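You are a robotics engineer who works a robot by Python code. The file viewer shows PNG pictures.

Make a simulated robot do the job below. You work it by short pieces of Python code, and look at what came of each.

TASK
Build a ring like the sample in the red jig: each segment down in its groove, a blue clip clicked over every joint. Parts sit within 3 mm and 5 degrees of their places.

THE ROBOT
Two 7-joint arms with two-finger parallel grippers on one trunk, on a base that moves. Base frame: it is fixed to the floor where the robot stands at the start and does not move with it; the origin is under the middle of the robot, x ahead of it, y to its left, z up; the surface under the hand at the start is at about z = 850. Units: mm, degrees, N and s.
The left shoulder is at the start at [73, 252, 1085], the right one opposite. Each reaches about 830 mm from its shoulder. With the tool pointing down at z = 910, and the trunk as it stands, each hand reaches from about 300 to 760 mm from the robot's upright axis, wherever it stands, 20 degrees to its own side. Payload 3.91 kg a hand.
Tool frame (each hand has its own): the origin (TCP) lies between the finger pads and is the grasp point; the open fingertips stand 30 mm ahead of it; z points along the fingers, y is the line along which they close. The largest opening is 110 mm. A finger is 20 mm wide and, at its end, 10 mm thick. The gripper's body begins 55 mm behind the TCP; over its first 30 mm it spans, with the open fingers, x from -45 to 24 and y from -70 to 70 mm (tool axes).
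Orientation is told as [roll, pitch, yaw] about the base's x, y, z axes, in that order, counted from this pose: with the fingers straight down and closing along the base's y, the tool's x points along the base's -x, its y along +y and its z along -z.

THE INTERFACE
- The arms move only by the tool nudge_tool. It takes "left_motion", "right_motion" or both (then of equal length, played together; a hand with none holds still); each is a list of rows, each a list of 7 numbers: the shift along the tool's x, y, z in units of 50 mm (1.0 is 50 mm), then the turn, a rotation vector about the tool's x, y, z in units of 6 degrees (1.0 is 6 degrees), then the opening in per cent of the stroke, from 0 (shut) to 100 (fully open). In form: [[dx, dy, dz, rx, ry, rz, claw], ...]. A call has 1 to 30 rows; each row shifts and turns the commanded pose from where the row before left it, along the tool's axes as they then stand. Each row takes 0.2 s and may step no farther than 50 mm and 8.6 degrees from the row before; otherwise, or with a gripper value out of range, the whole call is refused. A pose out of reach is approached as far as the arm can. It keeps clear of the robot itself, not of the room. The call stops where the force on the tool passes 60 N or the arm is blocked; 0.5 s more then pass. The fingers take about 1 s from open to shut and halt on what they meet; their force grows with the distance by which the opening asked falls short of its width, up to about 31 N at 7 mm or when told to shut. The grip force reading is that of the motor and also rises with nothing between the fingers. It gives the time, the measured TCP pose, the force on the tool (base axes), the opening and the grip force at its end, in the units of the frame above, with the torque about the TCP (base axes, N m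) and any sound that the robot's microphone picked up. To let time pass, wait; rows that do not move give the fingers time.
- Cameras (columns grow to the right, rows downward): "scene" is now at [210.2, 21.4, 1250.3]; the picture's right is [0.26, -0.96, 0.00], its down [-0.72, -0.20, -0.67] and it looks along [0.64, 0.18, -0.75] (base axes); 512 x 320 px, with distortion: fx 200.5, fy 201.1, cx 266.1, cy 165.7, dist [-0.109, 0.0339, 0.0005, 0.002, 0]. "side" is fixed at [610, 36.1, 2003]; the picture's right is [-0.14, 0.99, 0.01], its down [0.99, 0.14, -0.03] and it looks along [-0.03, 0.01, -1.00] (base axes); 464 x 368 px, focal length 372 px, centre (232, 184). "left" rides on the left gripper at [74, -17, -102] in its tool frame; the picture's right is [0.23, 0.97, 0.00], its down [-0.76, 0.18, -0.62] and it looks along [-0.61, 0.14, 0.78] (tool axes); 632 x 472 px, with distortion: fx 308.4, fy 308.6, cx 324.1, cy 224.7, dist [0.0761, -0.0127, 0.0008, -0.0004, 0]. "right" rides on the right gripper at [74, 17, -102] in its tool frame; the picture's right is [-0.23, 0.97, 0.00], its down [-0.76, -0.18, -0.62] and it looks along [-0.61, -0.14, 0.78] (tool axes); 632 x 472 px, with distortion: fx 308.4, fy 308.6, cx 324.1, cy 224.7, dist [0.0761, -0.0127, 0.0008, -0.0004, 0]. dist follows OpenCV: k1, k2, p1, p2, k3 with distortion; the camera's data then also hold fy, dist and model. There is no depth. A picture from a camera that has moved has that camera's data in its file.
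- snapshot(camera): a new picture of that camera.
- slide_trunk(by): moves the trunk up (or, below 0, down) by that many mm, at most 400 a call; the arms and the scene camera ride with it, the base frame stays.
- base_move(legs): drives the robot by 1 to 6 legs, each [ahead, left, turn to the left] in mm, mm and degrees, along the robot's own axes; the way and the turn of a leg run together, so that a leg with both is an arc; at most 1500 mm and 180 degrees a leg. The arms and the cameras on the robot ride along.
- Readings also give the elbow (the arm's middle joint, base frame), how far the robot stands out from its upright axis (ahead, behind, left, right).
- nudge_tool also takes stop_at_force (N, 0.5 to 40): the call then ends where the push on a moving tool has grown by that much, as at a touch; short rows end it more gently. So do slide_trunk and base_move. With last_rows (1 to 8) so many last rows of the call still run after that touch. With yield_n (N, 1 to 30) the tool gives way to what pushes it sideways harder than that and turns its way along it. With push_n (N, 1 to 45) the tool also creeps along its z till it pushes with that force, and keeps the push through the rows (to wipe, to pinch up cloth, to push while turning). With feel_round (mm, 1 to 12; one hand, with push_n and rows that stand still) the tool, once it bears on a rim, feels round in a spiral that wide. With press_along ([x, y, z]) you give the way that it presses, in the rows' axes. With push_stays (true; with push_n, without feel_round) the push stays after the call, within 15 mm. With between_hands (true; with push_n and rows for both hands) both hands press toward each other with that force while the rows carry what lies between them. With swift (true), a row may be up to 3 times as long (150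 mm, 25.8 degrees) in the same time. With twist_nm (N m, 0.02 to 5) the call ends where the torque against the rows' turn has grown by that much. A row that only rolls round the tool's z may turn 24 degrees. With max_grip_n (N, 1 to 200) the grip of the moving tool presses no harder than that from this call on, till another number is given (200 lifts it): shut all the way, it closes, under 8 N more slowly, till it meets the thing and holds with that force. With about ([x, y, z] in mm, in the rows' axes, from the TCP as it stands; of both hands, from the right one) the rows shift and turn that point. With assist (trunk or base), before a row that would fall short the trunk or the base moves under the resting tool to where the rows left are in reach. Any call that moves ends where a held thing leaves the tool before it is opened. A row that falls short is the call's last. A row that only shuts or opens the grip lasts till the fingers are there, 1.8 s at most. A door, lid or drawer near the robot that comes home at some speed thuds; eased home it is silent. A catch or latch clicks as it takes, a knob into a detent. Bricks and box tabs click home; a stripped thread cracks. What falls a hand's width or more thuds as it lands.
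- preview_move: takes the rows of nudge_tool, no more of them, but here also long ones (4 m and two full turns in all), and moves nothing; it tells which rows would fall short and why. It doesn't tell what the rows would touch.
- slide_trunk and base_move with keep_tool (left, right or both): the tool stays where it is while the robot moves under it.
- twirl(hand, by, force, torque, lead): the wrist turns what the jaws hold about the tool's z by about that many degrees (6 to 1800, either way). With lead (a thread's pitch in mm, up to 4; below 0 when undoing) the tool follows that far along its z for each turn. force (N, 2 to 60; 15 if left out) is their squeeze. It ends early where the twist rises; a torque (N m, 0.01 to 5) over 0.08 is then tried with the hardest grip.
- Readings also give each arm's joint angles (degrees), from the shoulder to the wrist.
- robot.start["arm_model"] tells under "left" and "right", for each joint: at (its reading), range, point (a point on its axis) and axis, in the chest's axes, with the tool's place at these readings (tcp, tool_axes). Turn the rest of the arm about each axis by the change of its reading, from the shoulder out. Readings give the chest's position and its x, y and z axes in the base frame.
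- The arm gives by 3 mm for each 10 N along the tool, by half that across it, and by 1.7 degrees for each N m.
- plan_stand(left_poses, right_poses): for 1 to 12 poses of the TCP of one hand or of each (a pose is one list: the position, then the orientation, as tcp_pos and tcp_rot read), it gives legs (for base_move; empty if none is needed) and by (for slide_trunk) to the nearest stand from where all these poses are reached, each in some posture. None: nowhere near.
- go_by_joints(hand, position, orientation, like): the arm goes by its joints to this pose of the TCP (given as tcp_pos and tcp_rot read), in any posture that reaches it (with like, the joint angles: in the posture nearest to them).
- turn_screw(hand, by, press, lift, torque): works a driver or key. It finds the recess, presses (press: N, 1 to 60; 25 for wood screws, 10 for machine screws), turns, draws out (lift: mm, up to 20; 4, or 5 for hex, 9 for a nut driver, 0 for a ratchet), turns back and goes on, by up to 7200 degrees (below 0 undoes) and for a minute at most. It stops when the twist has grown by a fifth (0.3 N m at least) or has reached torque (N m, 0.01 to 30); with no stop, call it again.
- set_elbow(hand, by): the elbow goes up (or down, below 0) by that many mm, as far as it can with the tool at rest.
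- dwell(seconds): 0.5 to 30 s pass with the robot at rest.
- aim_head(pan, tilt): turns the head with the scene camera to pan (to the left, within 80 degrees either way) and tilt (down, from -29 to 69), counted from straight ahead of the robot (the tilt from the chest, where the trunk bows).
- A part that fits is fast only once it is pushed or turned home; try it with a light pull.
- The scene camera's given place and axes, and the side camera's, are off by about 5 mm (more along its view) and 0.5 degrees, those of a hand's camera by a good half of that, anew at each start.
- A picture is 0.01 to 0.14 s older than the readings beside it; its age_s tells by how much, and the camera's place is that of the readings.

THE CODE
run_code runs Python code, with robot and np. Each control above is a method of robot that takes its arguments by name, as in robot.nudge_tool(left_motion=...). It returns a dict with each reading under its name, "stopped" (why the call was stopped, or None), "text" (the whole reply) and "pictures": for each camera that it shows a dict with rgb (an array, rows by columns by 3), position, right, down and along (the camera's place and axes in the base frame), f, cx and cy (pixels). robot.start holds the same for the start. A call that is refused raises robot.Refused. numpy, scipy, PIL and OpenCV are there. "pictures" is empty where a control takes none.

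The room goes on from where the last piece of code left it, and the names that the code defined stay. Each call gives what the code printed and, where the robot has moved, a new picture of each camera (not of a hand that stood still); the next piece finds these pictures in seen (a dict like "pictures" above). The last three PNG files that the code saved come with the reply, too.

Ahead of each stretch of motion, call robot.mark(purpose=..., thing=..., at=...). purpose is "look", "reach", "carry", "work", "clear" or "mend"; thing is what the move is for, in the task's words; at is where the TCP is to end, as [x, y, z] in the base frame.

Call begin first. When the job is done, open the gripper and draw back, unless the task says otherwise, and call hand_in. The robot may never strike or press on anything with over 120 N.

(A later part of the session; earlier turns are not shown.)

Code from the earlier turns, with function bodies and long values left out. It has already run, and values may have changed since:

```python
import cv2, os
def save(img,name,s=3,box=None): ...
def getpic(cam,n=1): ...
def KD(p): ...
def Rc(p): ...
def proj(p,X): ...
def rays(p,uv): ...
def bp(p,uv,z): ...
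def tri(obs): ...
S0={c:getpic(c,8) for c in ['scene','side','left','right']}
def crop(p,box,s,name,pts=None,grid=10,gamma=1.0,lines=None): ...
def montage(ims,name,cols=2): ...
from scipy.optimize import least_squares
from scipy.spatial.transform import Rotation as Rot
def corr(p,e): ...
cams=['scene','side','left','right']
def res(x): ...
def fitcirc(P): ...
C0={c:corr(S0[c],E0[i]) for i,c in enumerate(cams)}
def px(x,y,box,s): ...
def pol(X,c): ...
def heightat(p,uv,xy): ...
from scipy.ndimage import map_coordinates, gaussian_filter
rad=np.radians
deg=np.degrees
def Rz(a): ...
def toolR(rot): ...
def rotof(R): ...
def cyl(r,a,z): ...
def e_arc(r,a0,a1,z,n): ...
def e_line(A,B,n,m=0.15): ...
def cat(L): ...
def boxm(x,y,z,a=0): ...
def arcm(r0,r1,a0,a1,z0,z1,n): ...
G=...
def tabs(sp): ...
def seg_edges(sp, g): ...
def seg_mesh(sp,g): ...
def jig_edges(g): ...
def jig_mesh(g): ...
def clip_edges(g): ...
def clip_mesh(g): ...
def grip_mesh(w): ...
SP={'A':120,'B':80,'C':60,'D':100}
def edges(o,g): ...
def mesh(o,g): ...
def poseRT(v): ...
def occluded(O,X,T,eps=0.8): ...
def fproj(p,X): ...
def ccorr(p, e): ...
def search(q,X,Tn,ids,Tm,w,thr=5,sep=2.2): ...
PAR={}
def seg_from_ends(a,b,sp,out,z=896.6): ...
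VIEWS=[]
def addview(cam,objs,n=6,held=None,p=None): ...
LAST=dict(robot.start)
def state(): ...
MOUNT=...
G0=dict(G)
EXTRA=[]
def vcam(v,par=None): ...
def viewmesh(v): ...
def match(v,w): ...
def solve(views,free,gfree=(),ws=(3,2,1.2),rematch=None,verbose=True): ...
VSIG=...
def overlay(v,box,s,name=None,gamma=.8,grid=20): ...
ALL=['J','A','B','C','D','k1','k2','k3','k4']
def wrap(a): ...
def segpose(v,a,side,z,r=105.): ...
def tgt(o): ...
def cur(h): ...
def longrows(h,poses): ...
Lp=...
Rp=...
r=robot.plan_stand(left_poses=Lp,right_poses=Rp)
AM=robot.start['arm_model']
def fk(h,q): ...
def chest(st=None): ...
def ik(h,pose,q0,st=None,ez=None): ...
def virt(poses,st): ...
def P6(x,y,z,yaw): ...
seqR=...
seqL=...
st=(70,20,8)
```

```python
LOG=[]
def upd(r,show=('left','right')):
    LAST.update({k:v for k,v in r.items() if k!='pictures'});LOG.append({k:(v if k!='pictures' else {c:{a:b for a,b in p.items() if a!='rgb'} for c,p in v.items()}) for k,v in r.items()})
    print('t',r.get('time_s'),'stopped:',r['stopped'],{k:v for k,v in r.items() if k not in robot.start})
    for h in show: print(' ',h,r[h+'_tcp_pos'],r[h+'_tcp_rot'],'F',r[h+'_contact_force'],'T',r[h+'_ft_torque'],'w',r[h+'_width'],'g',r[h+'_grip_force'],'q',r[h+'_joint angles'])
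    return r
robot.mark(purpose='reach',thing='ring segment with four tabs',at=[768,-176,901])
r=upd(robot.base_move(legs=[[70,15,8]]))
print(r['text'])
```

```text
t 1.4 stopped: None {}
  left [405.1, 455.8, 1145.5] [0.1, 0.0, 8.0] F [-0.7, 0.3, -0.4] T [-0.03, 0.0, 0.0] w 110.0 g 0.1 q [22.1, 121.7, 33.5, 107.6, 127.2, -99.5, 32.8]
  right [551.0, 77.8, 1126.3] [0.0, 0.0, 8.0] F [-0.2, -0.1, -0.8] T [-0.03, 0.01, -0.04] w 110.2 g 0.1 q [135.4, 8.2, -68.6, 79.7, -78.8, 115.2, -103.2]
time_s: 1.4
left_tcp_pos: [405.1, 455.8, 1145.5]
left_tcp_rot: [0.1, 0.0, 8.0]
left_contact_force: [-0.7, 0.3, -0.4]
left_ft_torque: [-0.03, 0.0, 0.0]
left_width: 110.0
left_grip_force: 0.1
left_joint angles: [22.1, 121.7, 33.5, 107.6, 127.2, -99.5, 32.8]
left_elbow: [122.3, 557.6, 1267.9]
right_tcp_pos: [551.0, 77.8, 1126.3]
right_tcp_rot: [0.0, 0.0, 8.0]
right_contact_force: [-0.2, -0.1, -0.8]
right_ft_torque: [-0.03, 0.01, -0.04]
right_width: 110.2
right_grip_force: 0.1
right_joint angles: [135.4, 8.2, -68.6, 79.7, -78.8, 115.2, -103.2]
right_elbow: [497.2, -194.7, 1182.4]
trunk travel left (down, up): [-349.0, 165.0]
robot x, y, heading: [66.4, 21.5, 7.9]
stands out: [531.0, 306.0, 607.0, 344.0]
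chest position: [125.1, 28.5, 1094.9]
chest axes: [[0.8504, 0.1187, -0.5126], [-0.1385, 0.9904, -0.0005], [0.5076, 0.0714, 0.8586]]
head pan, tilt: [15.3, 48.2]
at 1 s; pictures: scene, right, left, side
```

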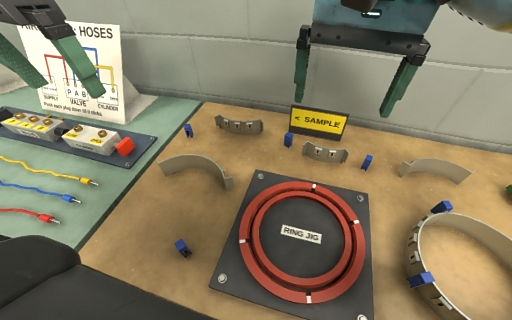

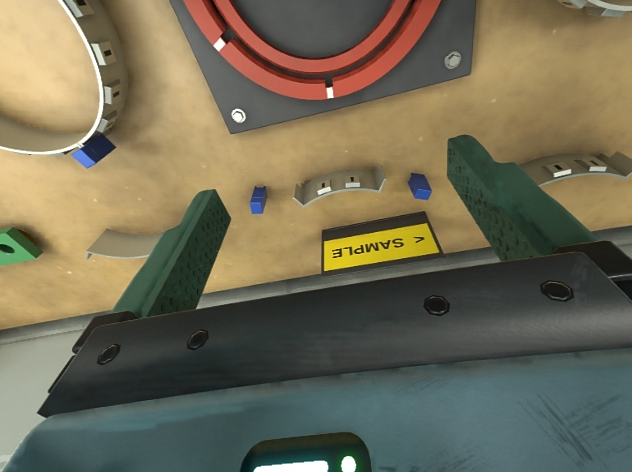

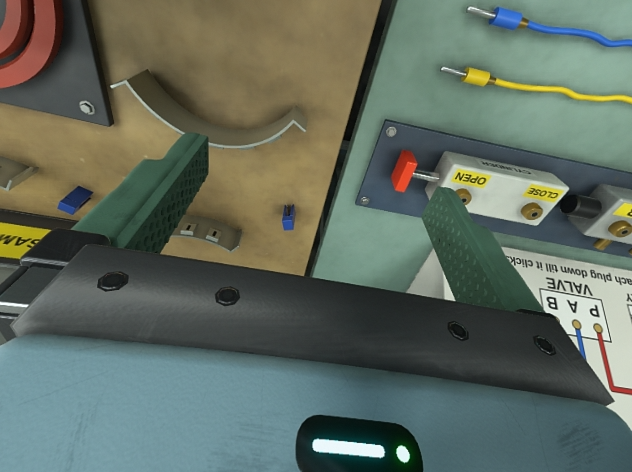

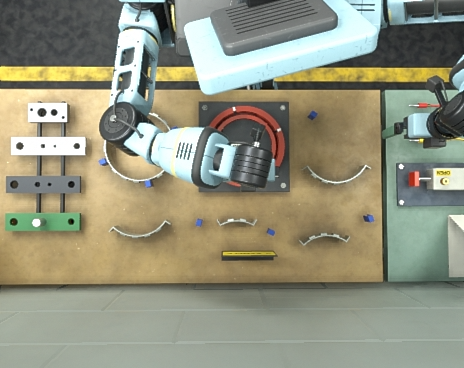

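```python
G['gap']=0.3;G0['gap']=0.3
def seg_edges(sp,g):
    h=sp/2;n=int(sp/2.5);L=[e_arc(g['ri'],-h+2,h-2,0,n),e_arc(g['ro'],-h+3,h-3,0,n),e_arc(g['ri'],-h+2,h-2,-g['H'],n),e_arc(g['ro'],-h+3,h-3,-g['H'],n)]
    for s in(-1,1):
        R=Rz(s*h);f=lambda r,t,z:R@np.array([r,-s*(t+g['gap']),z])
        for t in (0,g['tf']):
            L+=[e_line(f(g['ro'],t,0),f(g['rf'],t,0),8),e_line(f(g['rf'],t,0),f(g['rf'],t,g['hf']-g['H']),6)]
        L+=[e_line(f(g['ri'],0,0),f(g['ri'],0,-g['H']),10)]
    for a in tabs(sp):
        R=Rz(a);f=lambda r,t,z:R@np.array([r,t,z])
        L+=[e_line(f(g['rt'],-g['wt'],-g['zt1']),f(g['rt'],g['wt'],-g['zt1']),4)]
        for s in(-1,1): L+=[e_line(f(g['ro'],s*g['wt'],-g['zt1']),f(g['rt'],s*g['wt'],-g['zt1']),3,0.35)]
    return cat(L)
def seg_mesh(sp,g):
    h=sp/2;d=deg(g['gap']/100);T=[arcm(g['ri']+.1,g['ro'],-h+d,h-d,-g['H'],0,int(sp/4))]
    for s in(-1,1):
        y=(-s*g['gap'],-s*(g['gap']+g['tf']));T+=[boxm((g['ri'],g['rf']),y,(g['hf']-g['H'],0),s*h),boxm((g['ri'],g['rk']),y,(-g['H'],0),s*h)]
    for a in tabs(sp): T+=[boxm((g['ro']-1,g['rt']),(-g['wt'],g['wt']),(-g['zt0'],-g['zt1']),a)]
    return np.vstack(T)
def grip_mesh(w):
    T=[boxm((-45,22.5),(-72,72),(-85,-55))]
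    for s in(-1,1): T+=[boxm((-11.5,11.5),(s*(w/2-1.),s*(w/2+12)),(0,31)),boxm((-13.5,13.5),(s*(w/2-1.),s*(w/2+17)),(-60,12))]
    return np.vstack(T)
def relcam(v):
    R,t,w=v['tool'][v['cam']];return (v['p']['position']-t)@R
TABLE=set(ALL)-{'J'};PAR['tab']=np.array([848.])
EXTRA[:]=[lambda par,g:[(par[o][2]-(g['H'] if o[0] in SP else g['kh'])-par['tab'][0])/.2 for o in sorted(TABLE)]]
for c in['scene','left','right']:
    v=addview(c,ALL)
    if c!='scene': print(relcam(v))
CAMS=['cam_'+c for c in cams]+['tip','tab']
solve(VIEWS,ALL+CAMS,['j0','j1','j2','j3','jm','jw','jh','ph','pa','lx','ly','H','ri','ro','gap','kh','rf'],ws=(3,2,1.5))
montage([overlay(VIEWS[6],(240,150,450,230),7),crop(VIEWS[6]['p'],(240,150,450,230),7,None,gamma=.6)],'a.png',1)
montage([crop(VIEWS[5]['p'],(50,175,100,225),12,None,gamma=.6),crop(VIEWS[6]['p'],(395,160,445,210),12,None,gamma=.6)],'b.png')
```

```text
[  74.71  -17.69 -104.33]
[  72.44   16.24 -101.4 ]
J [456.92  72.   869.69   3.23] +- [0.53 0.3  1.   0.07]
A [427.58 345.79 896.11   8.91] +- [0.57 0.33 1.   0.09]
B [ 790.59  367.24  896.27 -167.42] +- [0.78 0.58 1.02 0.21]
C [ 785.21   95.14  896.22 -171.83] +- [0.74 0.67 1.01 0.29]
D [ 669.2  -221.24  896.23   14.69] +- [0.94 0.71 1.02 0.2 ]
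k1 [335.03 268.01 886.98 -31.48] +- [0.59 0.56 1.05 3.22]
k2 [622.24 480.27 886.93  24.69] +- [0.79 0.49 1.05 1.49]
k3 [704.51 188.3  887.    75.23] +- [0.74 0.37 1.03 1.67]
k4 [706.71 -31.29 886.93 175.97] +- [0.81 0.49 1.04 1.12]
cam_scene [-0.17 -1.43  5.45 -0.19  0.08 -0.5 ] +- [0.75 0.9  0.96 0.1  0.09 0.09]
cam_side [ 2.77  1.09 -0.26  0.01  0.12  0.11] +- [2.74 2.85 1.64 0.14 0.14 0.07]
cam_left [-0.19 -0.77 -1.06  0.02  0.01 -0.2 ] +- [0.23 0.46 0.85 0.08 0.07 0.06]
cam_right [-1.55 -2.32  1.37  0.08 -0.11  0.  ] +- [0.23 0.46 0.84 0.08 0.07 0.06]
tip [ 9.58 54.95 29.43] +- [0.1  0.26 0.64]
tab [845.67] +- [1.04]
{'j0': (85.23, 0.12), 'j1': (96.61, 0.13), 'j2': (107.55, 0.14), 'j3': (123.7, 0.16), 'jm': (112.31, 0.23), 'jw': (3.26, 0.07), 'jh': (12.14, 0.17), 'ph': (140.11, 0.18), 'pa': (4.98, 0.06), 'lx': (10.15, 0.12), 'ly': (40.31, 0.16), 'H': (50.53, 0.21), 'ri': (100.79, 0.15), 'ro': (103.88, 0.15), 'gap': (0.49, 0.19), 'kh': (41.29, 0.34), 'rf': (120.34, 0.26)}
view 1 side [ 0.  0. -0.  0.  0.  0.] {'J': 265, 'A': 57, 'B': 34, 'C': 12, 'D': 46, 'k1': 44, 'k2': 41, 'k3': 32, 'k4': 32} med 0.15
view 2 left [-0.19  0.42 -0.43 -0.05 -0.09 -0.02] {'J': 211, 'A': 97, 'B': 61, 'C': 0, 'D': 0, 'k1': 0, 'k2': 40, 'k3': 0, 'k4': 12} med 0.15
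view 3 right [ 0.02  0.1   0.43 -0.05  0.02  0.01] {'J': 279, 'A': 0, 'B': 20, 'C': 42, 'D': 49, 'k1': 0, 'k2': 0, 'k3': 0, 'k4': 41} med 0.10
view 4 scene [-0.11  0.03  0.26  0.   -0.   -0.02] {'J': 530, 'A': 56, 'B': 62, 'C': 44, 'D': 59, 'k1': 31, 'k2': 53, 'k3': 54, 'k4': 38} med 0.12
view 5 left [ 0.33 -0.12  0.35  0.03  0.1   0.03] {'J': 60, 'A': 149, 'B': 32, 'C': 37, 'D': 0, 'k1': 0, 'k2': 48, 'k3': 25, 'k4': 0} med 0.13
view 6 right [-0.2  -0.33 -0.3   0.06 -0.04 -0.02] {'J': 196, 'A': 26, 'B': 54, 'C': 44, 'D': 23, 'k1': 0, 'k2': 0, 'k3': 55, 'k4': 54} med 0.13
at 1 s; pictures: a.png, b.png
```

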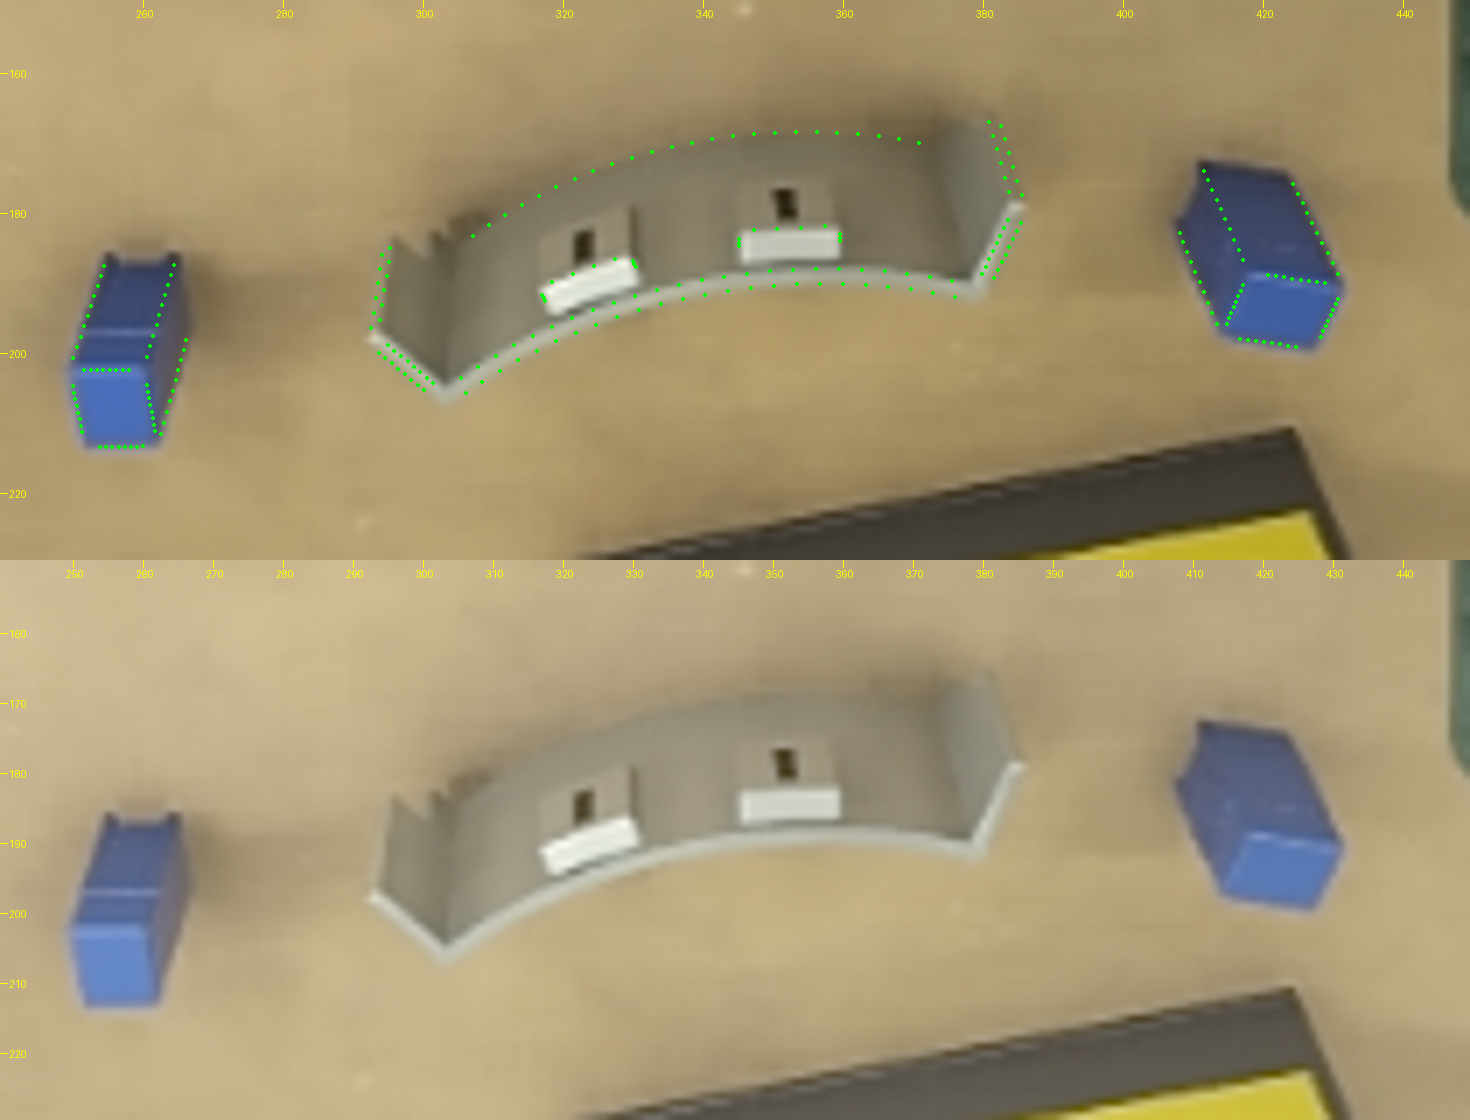

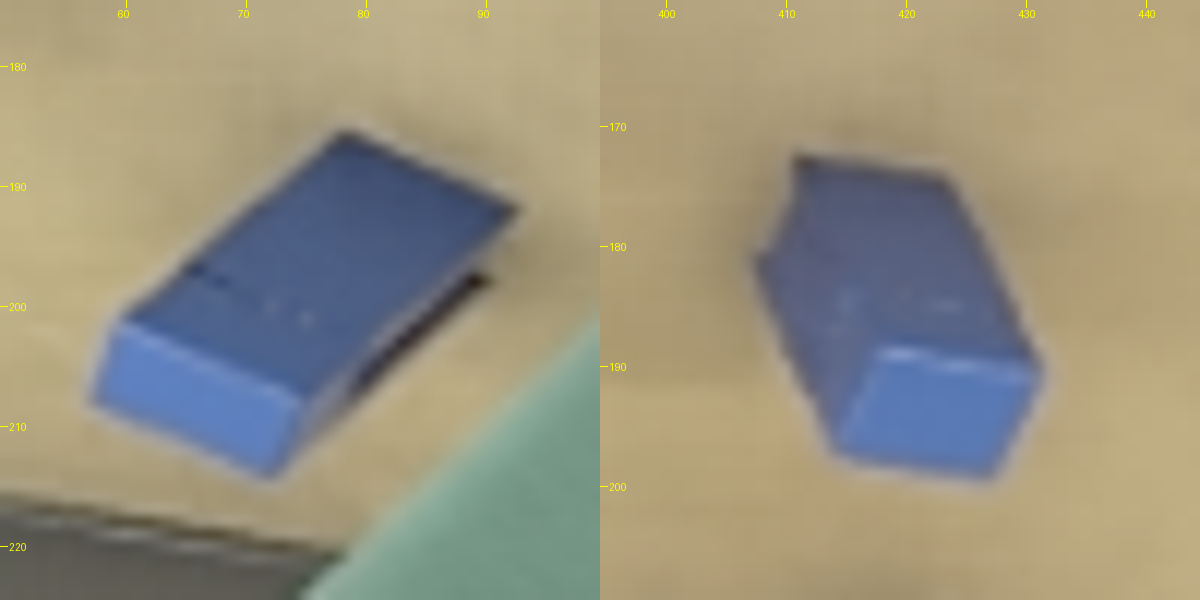

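```python
PAR['k3'][3]-=180
def ortho(R): U,_,Vt=np.linalg.svd(R);return U@Vt
def toolfrom(h,p):
    R=ortho(Rc(p).T@Rc(MOUNT[h]));return R,p['position']-R@MOUNT[h]['position']
def cur(h): return toolfrom(h,robot.snapshot(camera=h)['pictures'][h])
def addview(cam,objs,n=6,occ=()):
    p=getpic(cam,n);p.pop('all',None);p['rgb']=p['rgb'].astype(np.float32)
    v=dict(cam=cam,p=p,objs=list(objs),occ=list(occ),id=len(VIEWS),tool={h:(*cur(h),LAST[h+'_width']) for h in('left','right')})
    PAR['v%d'%v['id']]=np.zeros(6);VIEWS.append(v);return v
CLAW={'left':100.,'right':100.}
def torows(R,p,poses,claws):
    rows=[]
    for (R2,p2),c in zip(poses,claws):
        rows.append([*(R.T@(p2-p)/50),*(Rot.from_matrix(R.T@R2).as_rotvec(degrees=True)/6),float(np.clip(c,0,100))]);R,p=R2,p2
    return np.array(rows).tolist()
def path(h,pts,Rend=None,dyaw=None,claw=None,vmax=38,wmax=8,turn=(0,1),cspan=(0,1),acc=12,blend=25,start=None):
    """smooth path through pts; the hand turns over the part 'turn' of the way"""
    R0,p0=start or cur(h);P=np.vstack([p0,np.array(pts,float)])
    Q=[P[0]]
    for i in range(1,len(P)-1):
        a=P[i-1]-P[i];b=P[i+1]-P[i];la=np.linalg.norm(a);lb=np.linalg.norm(b);A=P[i]+a/la*min(blend,la*.5);B=P[i]+b/lb*min(blend,lb*.5)
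        Q+=[(1-t)**2*A+2*t*(1-t)*P[i]+t*t*B for t in np.linspace(0,1,12)]
    Q=np.array(Q+[P[-1]]);s=np.r_[0,np.cumsum(np.linalg.norm(np.diff(Q,axis=0),axis=1)+1e-9)];L=s[-1]
    if Rend is None: Rend=R0
    e0=rotof(R0);e1=rotof(Rend);dy=wrap(e1[2]-e0[2])
    if dyaw is not None: dy=dyaw+wrap(dy-dyaw)
    rest=Rot.from_matrix((Rz(dy)@R0).T@Rend).as_rotvec()
    u=np.linspace(0,1,801);fr=np.clip((u-turn[0])/(turn[1]-turn[0]),0,1)
    if turn!=(0,1): fr=gaussian_filter(fr,12,mode='nearest');fr=(fr-fr[0])/(fr[-1]-fr[0])
    ds=L/800;v=np.minimum(vmax,wmax*ds/np.maximum(np.abs(np.gradient(fr))*(abs(dy)+deg(np.linalg.norm(rest))),1e-9));v[0]=v[-1]=0
    for i in range(1,801): v[i]=min(v[i],np.sqrt(v[i-1]**2+2*acc*ds))
    for i in range(799,-1,-1): v[i]=min(v[i],np.sqrt(v[i+1]**2+2*acc*ds))
    T=np.r_[0,np.cumsum(2*ds/(v[1:]+v[:-1]))];n=max(1,int(np.ceil(T[-1])));uu=np.interp(np.arange(1,n+1)/n*T[-1],T,u)
    c0=CLAW[h];c1=c0 if claw is None else claw;poses=[];cl=[]
    for x in uu:
        f=np.interp(x,u,fr);poses.append((Rz(dy*f)@R0@Rot.from_rotvec(rest*f).as_matrix(),np.array([np.interp(x*L,s,Q[:,k]) for k in range(3)])));cl.append(c0+(c1-c0)*np.clip((x-cspan[0])/(cspan[1]-cspan[0]),0,1))
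    return torows(R0,p0,poses,cl)
def run(h,rows,check=True,**kw):
    if check:
        t=robot.preview_move(**{h+'_motion':rows})['text']
        if 'every row is in reach' not in t: print('NOT RUN',t);return None
    r=upd(robot.nudge_tool(**{h+'_motion':rows},**kw),(h,));CLAW[h]=rows[-1][6]
    R,p=cur(h);print('  rows',len(rows),'tool',p,rotof(R));return r
def grasp_seg(v,a,side,dz=4.):
    th=v[3]+a;r=(G['ri']-.5+G['rt'])/2
    return toolR([0,0,wrap(th+side*90)]),np.r_[v[:2]+r*np.array([np.cos(rad(th)),np.sin(rad(th))]),v[2]+dz]
Rg,pg=grasp_seg(PAR['D'],10,-1);print(pg,rotof(Rg))
ph=pg+[0,0,70]+Rg[:,0]*22
robot.mark(purpose='reach',thing='ring segment with four tabs',at=pg.round(1).tolist())
r=run('right',path('right',[ph],Rg,claw=55))
```

```text
[ 764.19 -177.58  900.23] [  0.     0.   -65.31]
t 4.4 stopped: None {"right joints allow a turn about the tool's z of": [250.0, -90.0]}
  right [750.2, -157.4, 970.9] [0.1, -0.1, -65.2] F [-0.1, 0.1, 0.2] T [0.02, -0.01, -0.03] w 61.0 g 0.1 q [131.6, 30.9, -96.9, 61.0, -81.3, 93.4, -76.9]
  rows 13 tool [ 749.99 -158.79  971.9 ] [ -0.04  -0.15 -65.26]
at 4 s; pictures: scene, right, side
```

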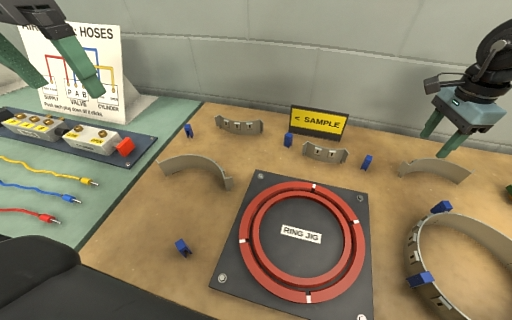

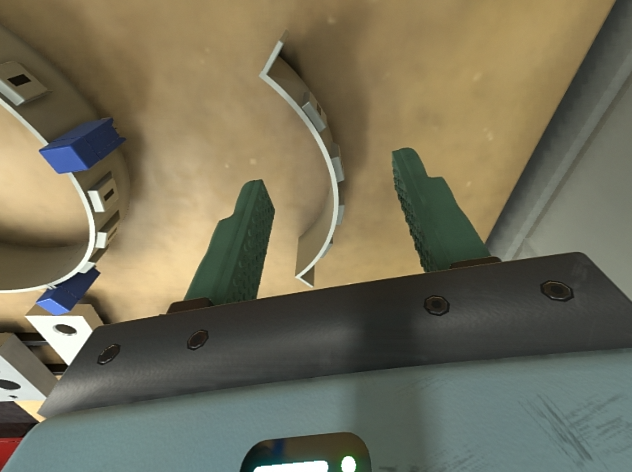

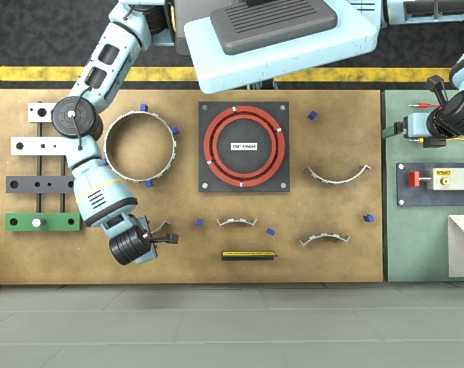

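```python
print(ph)
v=addview('right',['D']);vs=addview('side',['J','A','B','C','k1','k2','k3','k4'])
old=PAR['D'].copy()
solve([v],['D'],ws=(5,3,2));PAR['v%d'%v['id']][:]=0
GF=['j0','j1','j2','j3','jm','jw','jh','ph','pa','lx','ly','H','ri','ro','gap','kh','rf','tf','rt','wt','zt1']
solve(VIEWS,ALL+CAMS,GF,ws=(2.5,2,1.5))
overlay(v,(230,20,380,300),5,'a.png')
crop(v['p'],(0,50,140,320),5.2,'b.png',gamma=.6)
crop(v['p'],(250,20,330,140),10,'c.png',gamma=.6)
```

```text
[ 755.   -157.59  970.23]
D [ 667.94 -221.24  896.23   14.64] +- [0.38 0.42 0.19 0.13]
view 7 right [ 0.   -0.04  0.04  0.01 -0.   -0.  ] {'D': 97} med 0.64
J [456.42  72.39 871.11   3.19] +- [0.34 0.26 0.9  0.06]
A [427.42 345.61 897.19   8.84] +- [0.49 0.31 0.91 0.08]
B [ 789.39  366.59  897.26 -167.51] +- [0.68 0.5  0.94 0.2 ]
C [ 783.63   95.2   897.3  -171.87] +- [0.54 0.6  0.93 0.27]
D [ 667.71 -220.09  897.33   14.84] +- [0.4  0.45 0.91 0.1 ]
k1 [334.94 267.96 888.5  -32.6 ] +- [0.52 0.51 0.97 2.89]
k2 [621.5  479.58 888.46  24.34] +- [0.69 0.43 0.97 1.41]
k3 [ 703.41  188.28  888.53 -104.91] +- [0.53 0.3  0.96 1.62]
k4 [705.34 -30.66 888.46 175.94] +- [0.5  0.38 0.97 1.1 ]
cam_scene [-0.46 -1.82  5.06 -0.18  0.07 -0.47] +- [0.72 0.89 0.87 0.1  0.09 0.08]
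cam_side [2.67 1.82 1.48 0.09 0.16 0.14] +- [2.5  2.6  1.17 0.13 0.12 0.06]
cam_left [-0.1  -0.89 -1.46 -0.03 -0.04 -0.19] +- [0.22 0.46 0.78 0.08 0.06 0.05]
cam_right [-1.63 -2.11  0.86  0.14 -0.08  0.04] +- [0.21 0.45 0.74 0.07 0.06 0.05]
tip [ 9.61 55.11 29.47] +- [0.1  0.22 0.63]
tab [847.29] +- [0.96]
{'j0': (85.03, 0.1), 'j1': (96.43, 0.11), 'j2': (107.29, 0.12), 'j3': (123.44, 0.13), 'jm': (112.04, 0.21), 'jw': (3.26, 0.07), 'jh': (12.15, 0.17), 'ph': (139.82, 0.14), 'pa': (5.0, 0.06), 'lx': (10.15, 0.11), 'ly': (40.26, 0.15), 'H': (49.97, 0.23), 'ri': (100.45, 0.18), 'ro': (103.5, 0.19), 'gap': (0.42, 0.18), 'kh': (41.2, 0.32), 'rf': (120.03, 0.26), 'tf': (2.47, 0.16), 'rt': (108.47, 0.22), 'wt': (8.86, 0.08), 'zt1': (5.13, 0.22)}
view 3 right [ 0.17  0.11  0.41 -0.06  0.04  0.01] {'J': 279, 'A': 0, 'B': 20, 'C': 43, 'D': 50, 'k1': 0, 'k2': 0, 'k3': 0, 'k4': 41} med 0.11
view 4 scene [-0.08  0.03  0.21  0.   -0.   -0.01] {'J': 529, 'A': 57, 'B': 62, 'C': 44, 'D': 59, 'k1': 31, 'k2': 57, 'k3': 54, 'k4': 38} med 0.12
view 5 left [ 0.18 -0.2   0.37  0.03  0.09  0.03] {'J': 60, 'A': 156, 'B': 33, 'C': 45, 'D': 0, 'k1': 0, 'k2': 48, 'k3': 27, 'k4': 0} med 0.12
view 6 right [-0.16 -0.25 -0.47  0.06 -0.03 -0.01] {'J': 196, 'A': 26, 'B': 52, 'C': 42, 'D': 23, 'k1': 0, 'k2': 0, 'k3': 55, 'k4': 54} med 0.13
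view 7 right [ 0.01 -0.1   0.08  0.02 -0.    0.  ] {'D': 114} med 0.39
view 8 side [-0.  0.  0. -0. -0.  0.] {'J': 496, 'A': 55, 'B': 32, 'C': 12, 'k1': 44, 'k2': 41, 'k3': 32, 'k4': 32} med 0.16
at 4 s; pictures: a.png, b.png, c.png
```

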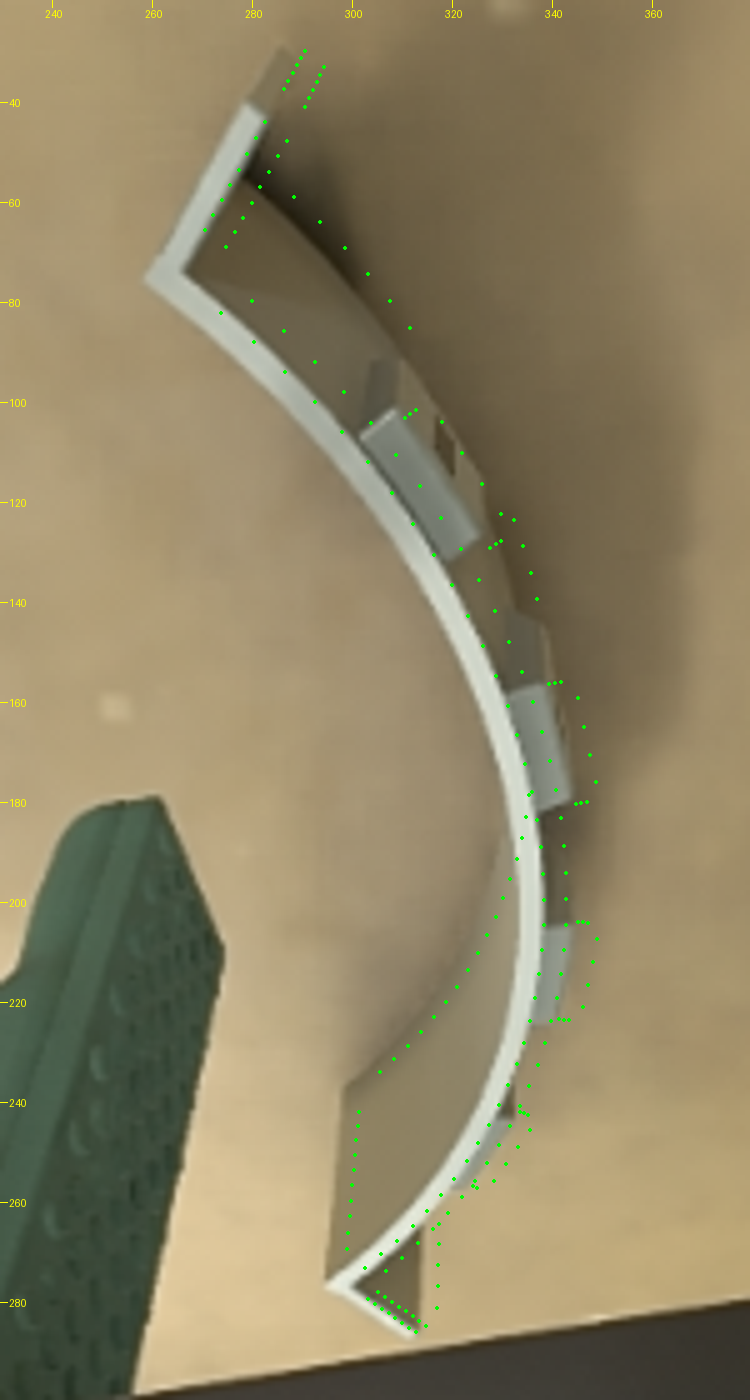

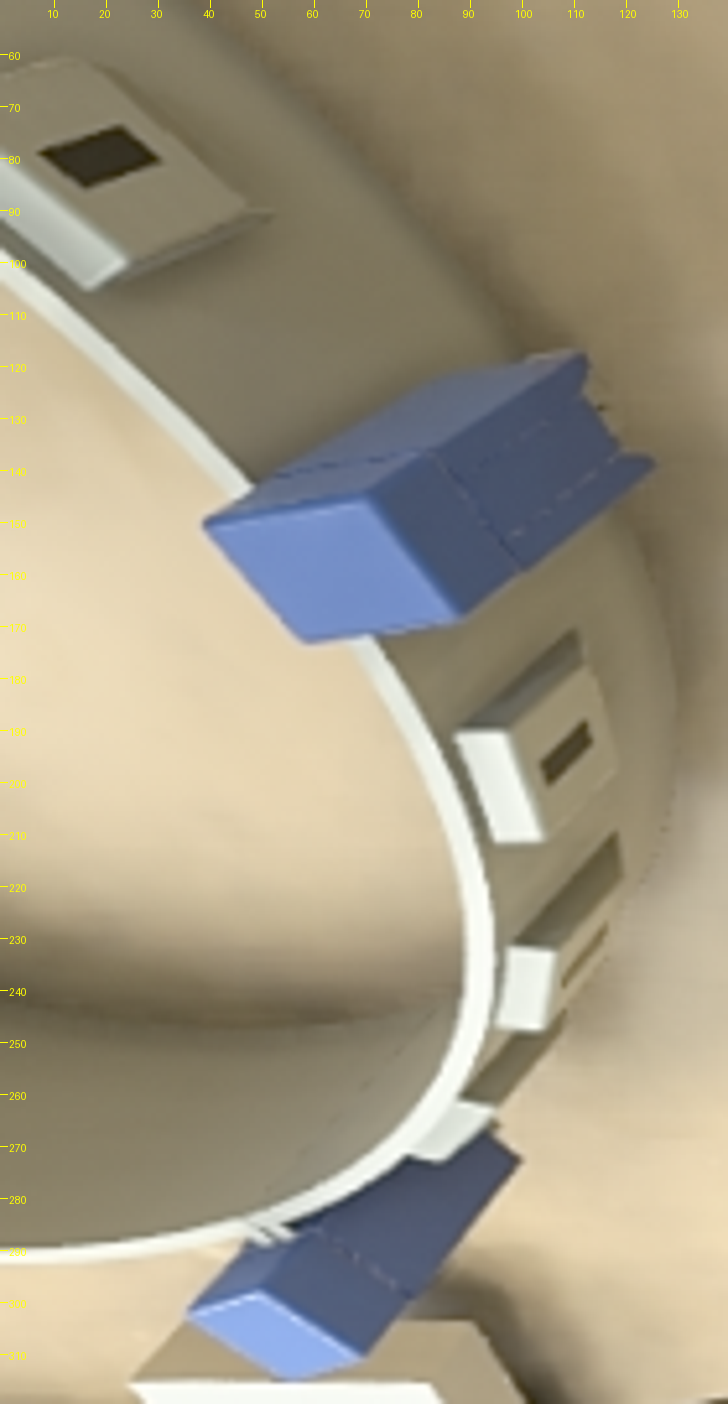

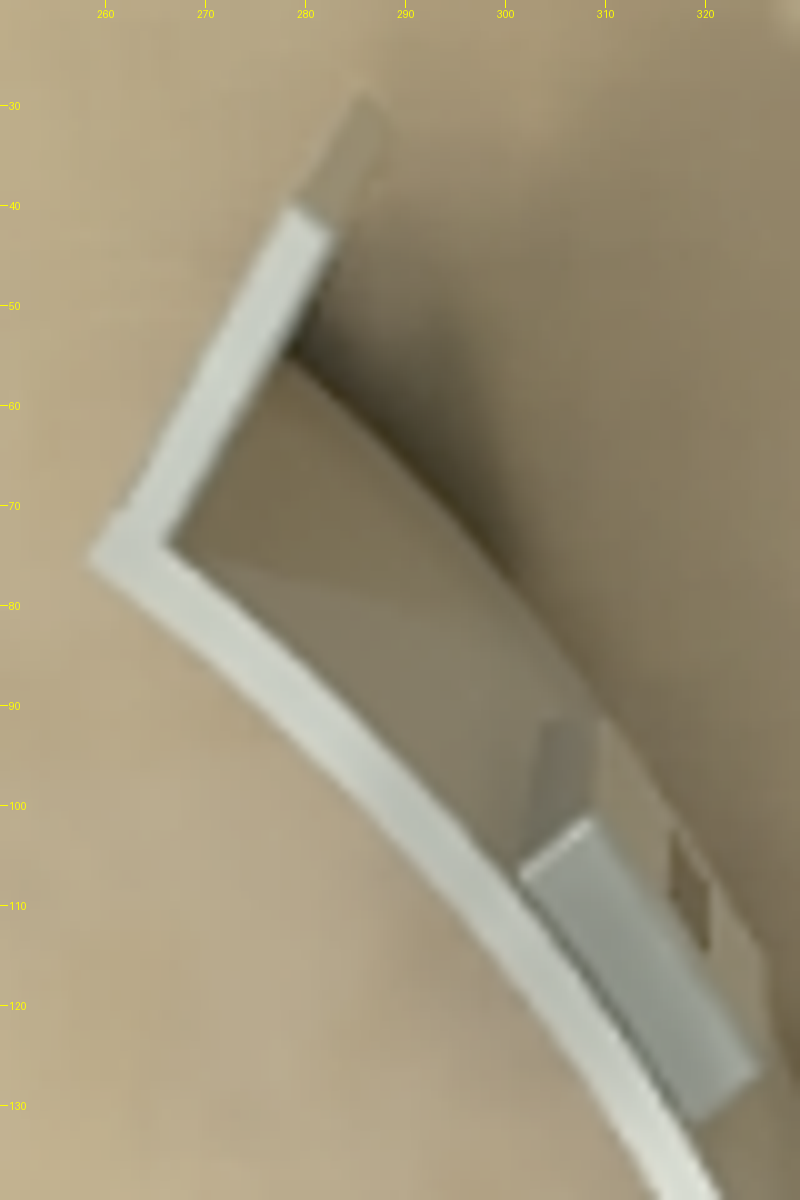

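```python
def coarse(v,o,rng=6,yaws=(0,),step=.5,apply='obj'):
    q=vcam(v);Tm=viewmesh(v);X,Tn,ids=edges(o,G);R,t=poseRT(PAR[o]);X=X@R.T+t;Tn=Tn@R.T
    uv=fproj(q,X);Hh,W=q['rgb'].shape[:2];ok=(uv[:,0]>3)&(uv[:,0]<W-4)&(uv[:,1]>3)&(uv[:,1]<Hh-4)&((X-q['position'])@q['along']>30)
    ok[ok]=~occluded(q['position'],X[ok],Tm);X=X[ok];Tn=Tn[ok]
    tt=fproj(q,X+Tn*.5)-fproj(q,X);tt/=np.linalg.norm(tt,axis=1)[:,None]+1e-9;n=np.c_[-tt[:,1],tt[:,0]]
    img=q['rgb'].astype(np.float32);gx=gaussian_filter(img,(.9,.9,0),order=(0,1,0));gy=gaussian_filter(img,(.9,.9,0),order=(1,0,0));c=X.mean(0);best=[]
    for a in yaws:
        Xa=(X-c)@Rz(a).T+c
        for dx in np.arange(-rng,rng+.01,step):
            for dy in np.arange(-rng,rng+.01,step):
                u=fproj(q,Xa+[dx,dy,0]).astype(np.float32)
                g=cv2.remap(gx,u[None,:,0],u[None,:,1],1)[0]*n[:,:1]+cv2.remap(gy,u[None,:,0],u[None,:,1],1)[0]*n[:,1:]
                best.append((np.sqrt(np.linalg.norm(g,axis=1)).mean(),dx,dy,a))
    s,dx,dy,a=max(best);print('coarse',o,round(s,2),dx,dy,a)
    if apply=='obj':
        P=PAR[o].copy();P[:3]=Rz(a)@(P[:3]-c)+c+[dx,dy,0];P[3]+=a;PAR[o]=P
    else: PAR['v%d'%v['id']][:3]-=Rc(q)@[dx,dy,0]
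for h in('left','right'): VSIG[h]=np.array([1.5]*3+[.15]*3)
coarse(v,'D',apply='view')
solve(VIEWS,ALL+CAMS,GF,ws=(2.5,2,1.5))
print('view shift in base axes',PAR['v7'][:3]@Rc(v['p']),PAR['v7'][3:]@Rc(v['p']))
overlay(v,(230,20,380,300),4,'a.png')
print(LAST['text'])
```

```text
coarse D 6.04 -3.0 -1.0 0
J [455.54  72.13 872.2    3.17] +- [0.76 0.71 1.23 0.09]
A [426.62 344.86 898.28   8.77] +- [0.84 0.8  1.21 0.11]
B [ 787.85  365.52  898.27 -167.54] +- [1.14 0.97 1.23 0.22]
C [ 781.97   94.73  898.28 -171.93] +- [1.04 0.97 1.23 0.29]
D [ 665.94 -219.61  898.3    14.81] +- [1.03 1.09 1.22 0.15]
k1 [334.43 267.17 889.7  -32.42] +- [0.88 0.87 1.27 2.88]
k2 [620.31 478.27 889.67  24.43] +- [1.06 0.99 1.26 1.38]
k3 [ 701.87  187.66  889.71 -104.74] +- [0.95 0.76 1.25 1.6 ]
k4 [703.63 -30.67 889.66 175.91] +- [0.98 0.86 1.26 1.07]
cam_scene [-0.36 -1.53  4.7  -0.16  0.07 -0.45] +- [1.01 1.1  1.16 0.1  0.1  0.1 ]
cam_side [2.2  1.09 3.3  0.11 0.18 0.15] +- [2.56 2.62 1.98 0.13 0.13 0.09]
cam_left [-0.05 -0.7  -1.52  0.04 -0.05 -0.18] +- [0.36 0.51 0.86 0.12 0.11 0.09]
cam_right [-1.81 -2.26  0.56  0.06 -0.03  0.1 ] +- [0.32 0.49 0.84 0.1  0.1  0.08]
tip [ 9.62 55.17 29.46] +- [0.1  0.26 0.64]
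tab [848.61] +- [1.29]
{'j0': (84.8, 0.18), 'j1': (96.17, 0.2), 'j2': (106.99, 0.23), 'j3': (123.12, 0.25), 'jm': (111.75, 0.29), 'jw': (3.23, 0.07), 'jh': (12.12, 0.17), 'ph': (139.47, 0.29), 'pa': (5.0, 0.06), 'lx': (10.14, 0.11), 'ly': (40.14, 0.17), 'H': (49.67, 0.24), 'ri': (100.27, 0.25), 'ro': (103.38, 0.26), 'gap': (0.58, 0.15), 'kh': (41.07, 0.33), 'rf': (119.89, 0.33), 'tf': (2.43, 0.09), 'rt': (108.11, 0.28), 'wt': (8.83, 0.07), 'zt1': (4.99, 0.18)}
view 3 right [-0.44 -0.68  0.47 -0.02  0.06  0.  ] {'J': 280, 'A': 0, 'B': 20, 'C': 43, 'D': 49, 'k1': 0, 'k2': 0, 'k3': 0, 'k4': 41} med 0.10
view 4 scene [-0.07  0.08  0.12  0.   -0.   -0.01] {'J': 530, 'A': 57, 'B': 62, 'C': 44, 'D': 57, 'k1': 31, 'k2': 56, 'k3': 55, 'k4': 38} med 0.12
view 5 left [-0.11 -0.37  0.5   0.03 -0.01  0.04] {'J': 60, 'A': 152, 'B': 31, 'C': 41, 'D': 0, 'k1': 0, 'k2': 48, 'k3': 29, 'k4': 0} med 0.12
view 6 right [-0.42 -0.74 -1.1   0.12 -0.09 -0.05] {'J': 197, 'A': 26, 'B': 55, 'C': 43, 'D': 25, 'k1': 0, 'k2': 0, 'k3': 55, 'k4': 54} med 0.12
view 7 right [ 1.3  -0.77 -0.59 -0.03  0.05  0.1 ] {'D': 201} med 0.10
view 8 side [-0.  0.  0. -0. -0.  0.] {'J': 496, 'A': 54, 'B': 32, 'C': 12, 'k1': 44, 'k2': 41, 'k3': 32, 'k4': 32} med 0.16
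view shift in base axes [ 1.08  1.21 -0.02] [-0.   -0.11 -0.05]
time_s: 4.4
left_tcp_pos: [403.6, 455.2, 1148.2]
left_tcp_rot: [0.1, 0.0, 8.0]
left_contact_force: [1.1, 0.4, 0.3]
left_ft_torque: [0.03, 0.02, -0.03]
left_width: 110.0
left_grip_force: 0.1
left_joint angles: [22.1, 121.7, 33.5, 107.6, 127.2, -99.5, 32.8]
left_elbow: [122.3, 557.6, 1267.9]
right_tcp_pos: [750.2, -157.4, 970.9]
right_tcp_rot: [0.1, -0.1, -65.2]
right_contact_force: [-0.1, 0.1, 0.2]
right_ft_torque: [0.02, -0.01, -0.03]
right_width: 61.0
right_grip_force: 0.1
right_joint angles: [131.6, 30.9, -96.9, 61.0, -81.3, 93.4, -76.9]
right_elbow: [489.4, -320.9, 1139.2]
right joints allow a turn about the tool's z of: [250.0, -90.0]
trunk travel left (down, up): [-349.0, 165.0]
robot x, y, heading: [66.7, 21.6, 7.9]
stands out: [711.0, 306.0, 607.0, 467.0]
chest position: [124.1, 28.0, 1095.2]
chest axes: [[0.8508, 0.1193, -0.5117], [-0.1388, 0.9903, 0.0], [0.5068, 0.071, 0.8592]]
head pan, tilt: [15.3, 48.2]
at 4 s; pictures: a.png
```

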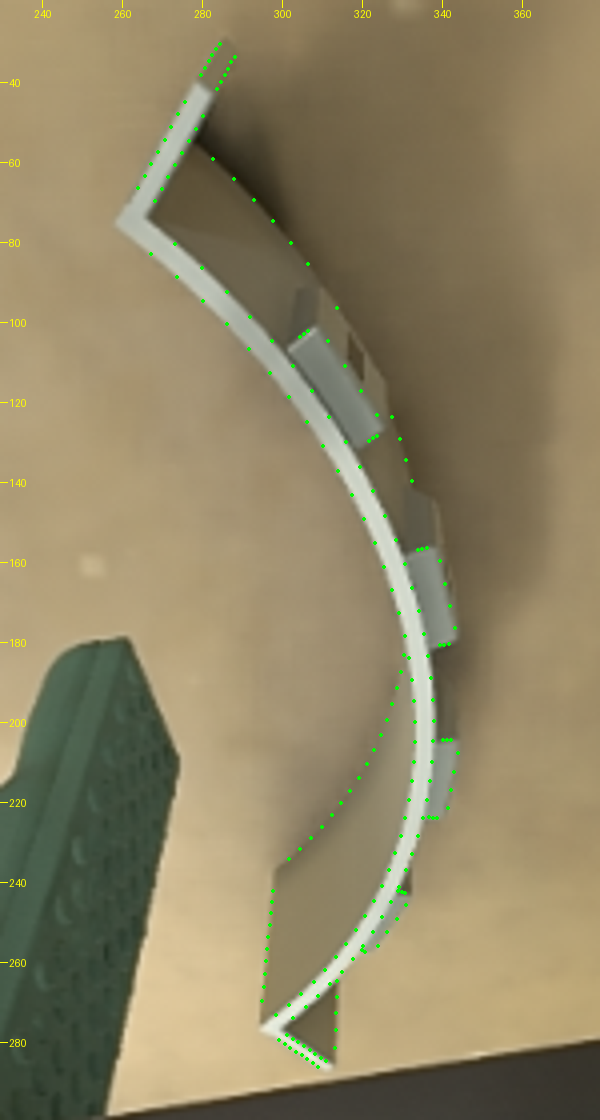

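```python
def truetool(v): return toolfrom(v['cam'],ccorr(v['p'],PAR['v%d'%v['id']]))
def inhand(v,o):
    R,t=truetool(v);Ro,to=poseRT(PAR[o]);return R.T@Ro,R.T@(to-t)
def carry_corr(vnew,vold):
    e=PAR['v%d'%vold['id']];A=Rc(vnew['p'])@Rc(vold['p']).T;PAR['v%d'%vnew['id']]=np.r_[A@e[:3],A@e[3:]]
Rg,pg=grasp_seg(PAR['D'],10,-1);st_=truetool(v);print(st_[1],pg)
r=run('right',path('right',[pg+[0,0,32],pg],Rg,claw=30,start=st_,vmax=22,acc=8,blend=14))
v2=addview('right',['D']);carry_corr(v2,v);coarse(v2,'D',rng=4,apply='view');solve([v2],[],ws=(3,2,1.5))
Rn,pn=truetool(v2);err=Rg.T@(pg-pn);print('err tool axes',err,rotof(Rn),rotof(Rg))
if np.abs(err).max()<2.5:
    r=run('right',[[0,0,0,0,0,0,0]],check=False)
```

```text
[ 751.21 -157.6   971.92] [ 760.29 -175.99  902.3 ]
t 6.1 stopped: None {"right joints allow a turn about the tool's z of": [250.0, -90.0]}
  right [764.6, -174.5, 924.1] [2.5, -0.3, -65.4] F [3.5, -2.2, 41.1] T [0.24, -0.77, -0.05] w 34.6 g 1.7 q [126.8, 32.5, -97.0, 59.9, -84.3, 87.0, -79.5]
  rows 7 tool [ 764.33 -175.39  925.78] [  2.53  -0.25 -65.43]
coarse D 1.46 -4.0 -4.0 0
view 9 right [ 4.67 -2.56  0.91  0.09  0.15  0.01] {'D': 15} med 0.55
err tool axes [ 0.76 -9.27 21.29] [  2.68  -0.2  -65.34] [  0.     0.   -65.19]
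at 6 s; pictures: scene, right, left, side
```

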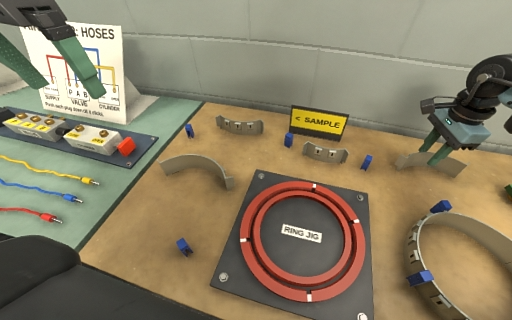

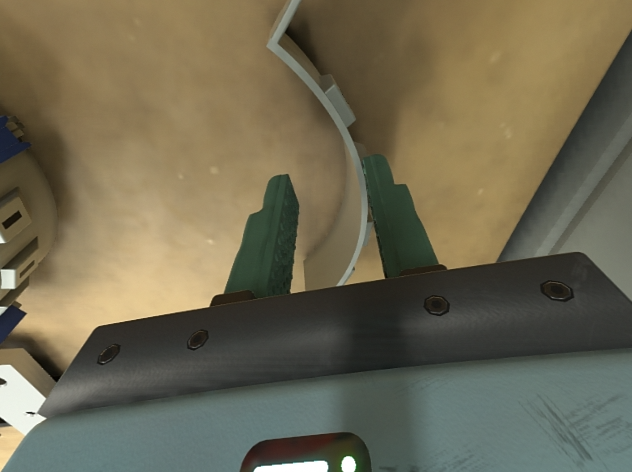

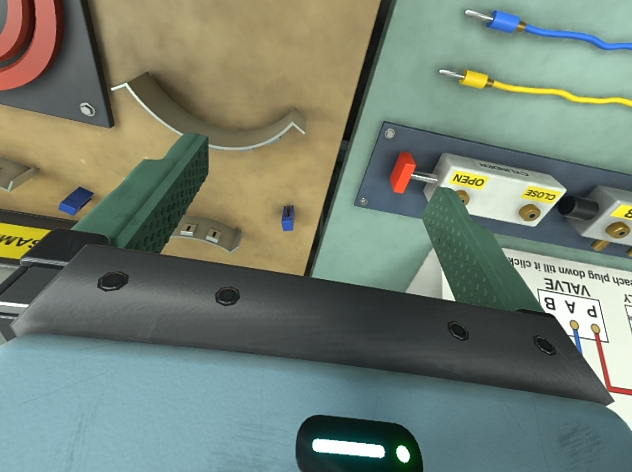

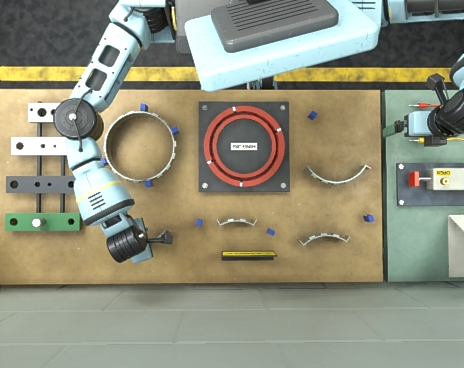

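```python
print(LAST['text'])
for h in('left','right'): R,p=cur(h);print(h,p,rotof(R))
print({c:(p['position'],p['along']) for c,p in seen.items()})
pn=getpic('right',6);ps=getpic('scene',4);pd=getpic('side',4)
montage([crop(r['pictures']['right'],(200,0,460,310),2.8,None,gamma=.6,grid=20),crop(pn,(200,0,460,310),2.8,None,gamma=.6,grid=20)],'a.png')
montage([crop(VIEWS[4]['p'],(380,100,500,200),6,None,gamma=.7,grid=20),crop(ps,(380,100,500,200),6,None,gamma=.7,grid=20)],'b.png')
montage([crop(VIEWS[8]['p'],(90,180,210,280),6,None,gamma=.7,grid=20),crop(pd,(90,180,210,280),6,None,gamma=.7,grid=20)],'c.png')
```

```text
time_s: 6.1
left_tcp_pos: [400.5, 454.3, 1147.1]
left_tcp_rot: [-0.1, -0.3, 8.0]
left_contact_force: [0.0, 0.3, 0.4]
left_ft_torque: [0.0, 0.01, -0.02]
left_width: 110.0
left_grip_force: 0.0
left_joint angles: [22.0, 121.6, 33.4, 107.7, 127.2, -99.4, 32.8]
left_elbow: [122.3, 557.6, 1267.9]
right_tcp_pos: [764.6, -174.5, 924.1]
right_tcp_rot: [2.5, -0.3, -65.4]
right_contact_force: [3.5, -2.2, 41.1]
right_ft_torque: [0.24, -0.77, -0.05]
right_width: 34.6
right_grip_force: 1.7
right_joint angles: [126.8, 32.5, -97.0, 59.9, -84.3, 87.0, -79.5]
right_elbow: [490.7, -331.8, 1114.8]
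right joints allow a turn about the tool's z of: [250.0, -90.0]
trunk travel left (down, up): [-349.0, 165.0]
robot x, y, heading: [66.7, 21.6, 7.9]
stands out: [719.0, 308.0, 608.0, 473.0]
chest position: [121.5, 28.2, 1095.7]
chest axes: [[0.8525, 0.1188, -0.509], [-0.1387, 0.9903, -0.0012], [0.5039, 0.0717, 0.8608]]
head pan, tilt: [15.3, 48.2]
left [ 401.15  456.95 1147.27] [-0.09 -0.08  8.04]
right [ 764.33 -175.39  925.78] [  2.53  -0.25 -65.43]
{'scene': (array([ 270.4,   71.5, 1251.3]), array([ 0.61,  0.26, -0.74])), 'right': (array([ 744.7, -102.5, 1028.5]), array([ 0.16, -0.6 , -0.78])), 'left': (array([ 330.1,  429.9, 1249.6]), array([ 0.58,  0.22, -0.78])), 'side': (array([ 610. ,   36.1, 2003. ]), array([-0.03,  0.01, -1.  ]))}
Traceback (most recent call last):
  File "code20", line 6, in <module>
    montage([crop(r['pictures']['right'],(200,0,460,310),2.8,None,gamma=.6,grid=20),crop(pn,(200,0,460,310),2.8,None,gamma=.6,grid=20)],'a.png')
                  ~~~~~~~~~~~~~^^^^^^^^^
KeyError: 'right'
at 6 s; pictures: none, as the robot has not moved
```

```python
print(r['pictures'].keys())
crop(pn,(200,0,460,310),4,'a.png',gamma=.6,grid=20)
montage([crop(VIEWS[4]['p'],(380,100,500,200),6,None,gamma=.7,grid=20),crop(ps,(380,100,500,200),6,None,gamma=.7,grid=20),crop(VIEWS[8]['p'],(90,180,210,280),6,None,gamma=.7,grid=20),crop(pd,(90,180,210,280),6,None,gamma=.7,grid=20)],'c.png')
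Ro,to=poseRT(PAR['D'])
cor=Ro@cyl(G['ri'],50-.2,0)+to
for vv,uv in((v,(258.3,75.2)),(v2,(266.5,45.5))):
    q=ccorr(vv['p'],PAR['cam_right']);print(cor,bp(q,uv,cor[2]),fproj(q,cor))
    R,t,w=vv['tool']['right'];F=np.array([[9.6,s*w/2,29.5] for s in(-1,1)])@R.T+t;print('tips',F,fproj(q,F),pol(F,to[:2]))
```

```text
dict_keys([])
[ 708.93 -129.02  898.3 ] [[ 707.52 -129.91  898.3 ]] [[261.2   73.98]]
tips [[ 718.29 -162.92  942.4 ]
 [ 773.69 -137.38  942.36]] [[261.97 178.24]
 [389.89 150.88]] [[ 77.17  47.28 942.4 ]
 [135.54  37.35 942.36]]
[ 708.93 -129.02  898.3 ] [[ 732.09 -123.26  898.3 ]] [[198.33  48.34]]
tips [[ 745.86 -173.43  895.5 ]
 [ 777.3  -159.05  897.03]] [[288.4  172.71]
 [360.75 157.24]] [[ 92.31  30.02 895.5 ]
 [126.76  28.54 897.03]]
at 6 s; pictures: a.png, c.png
```

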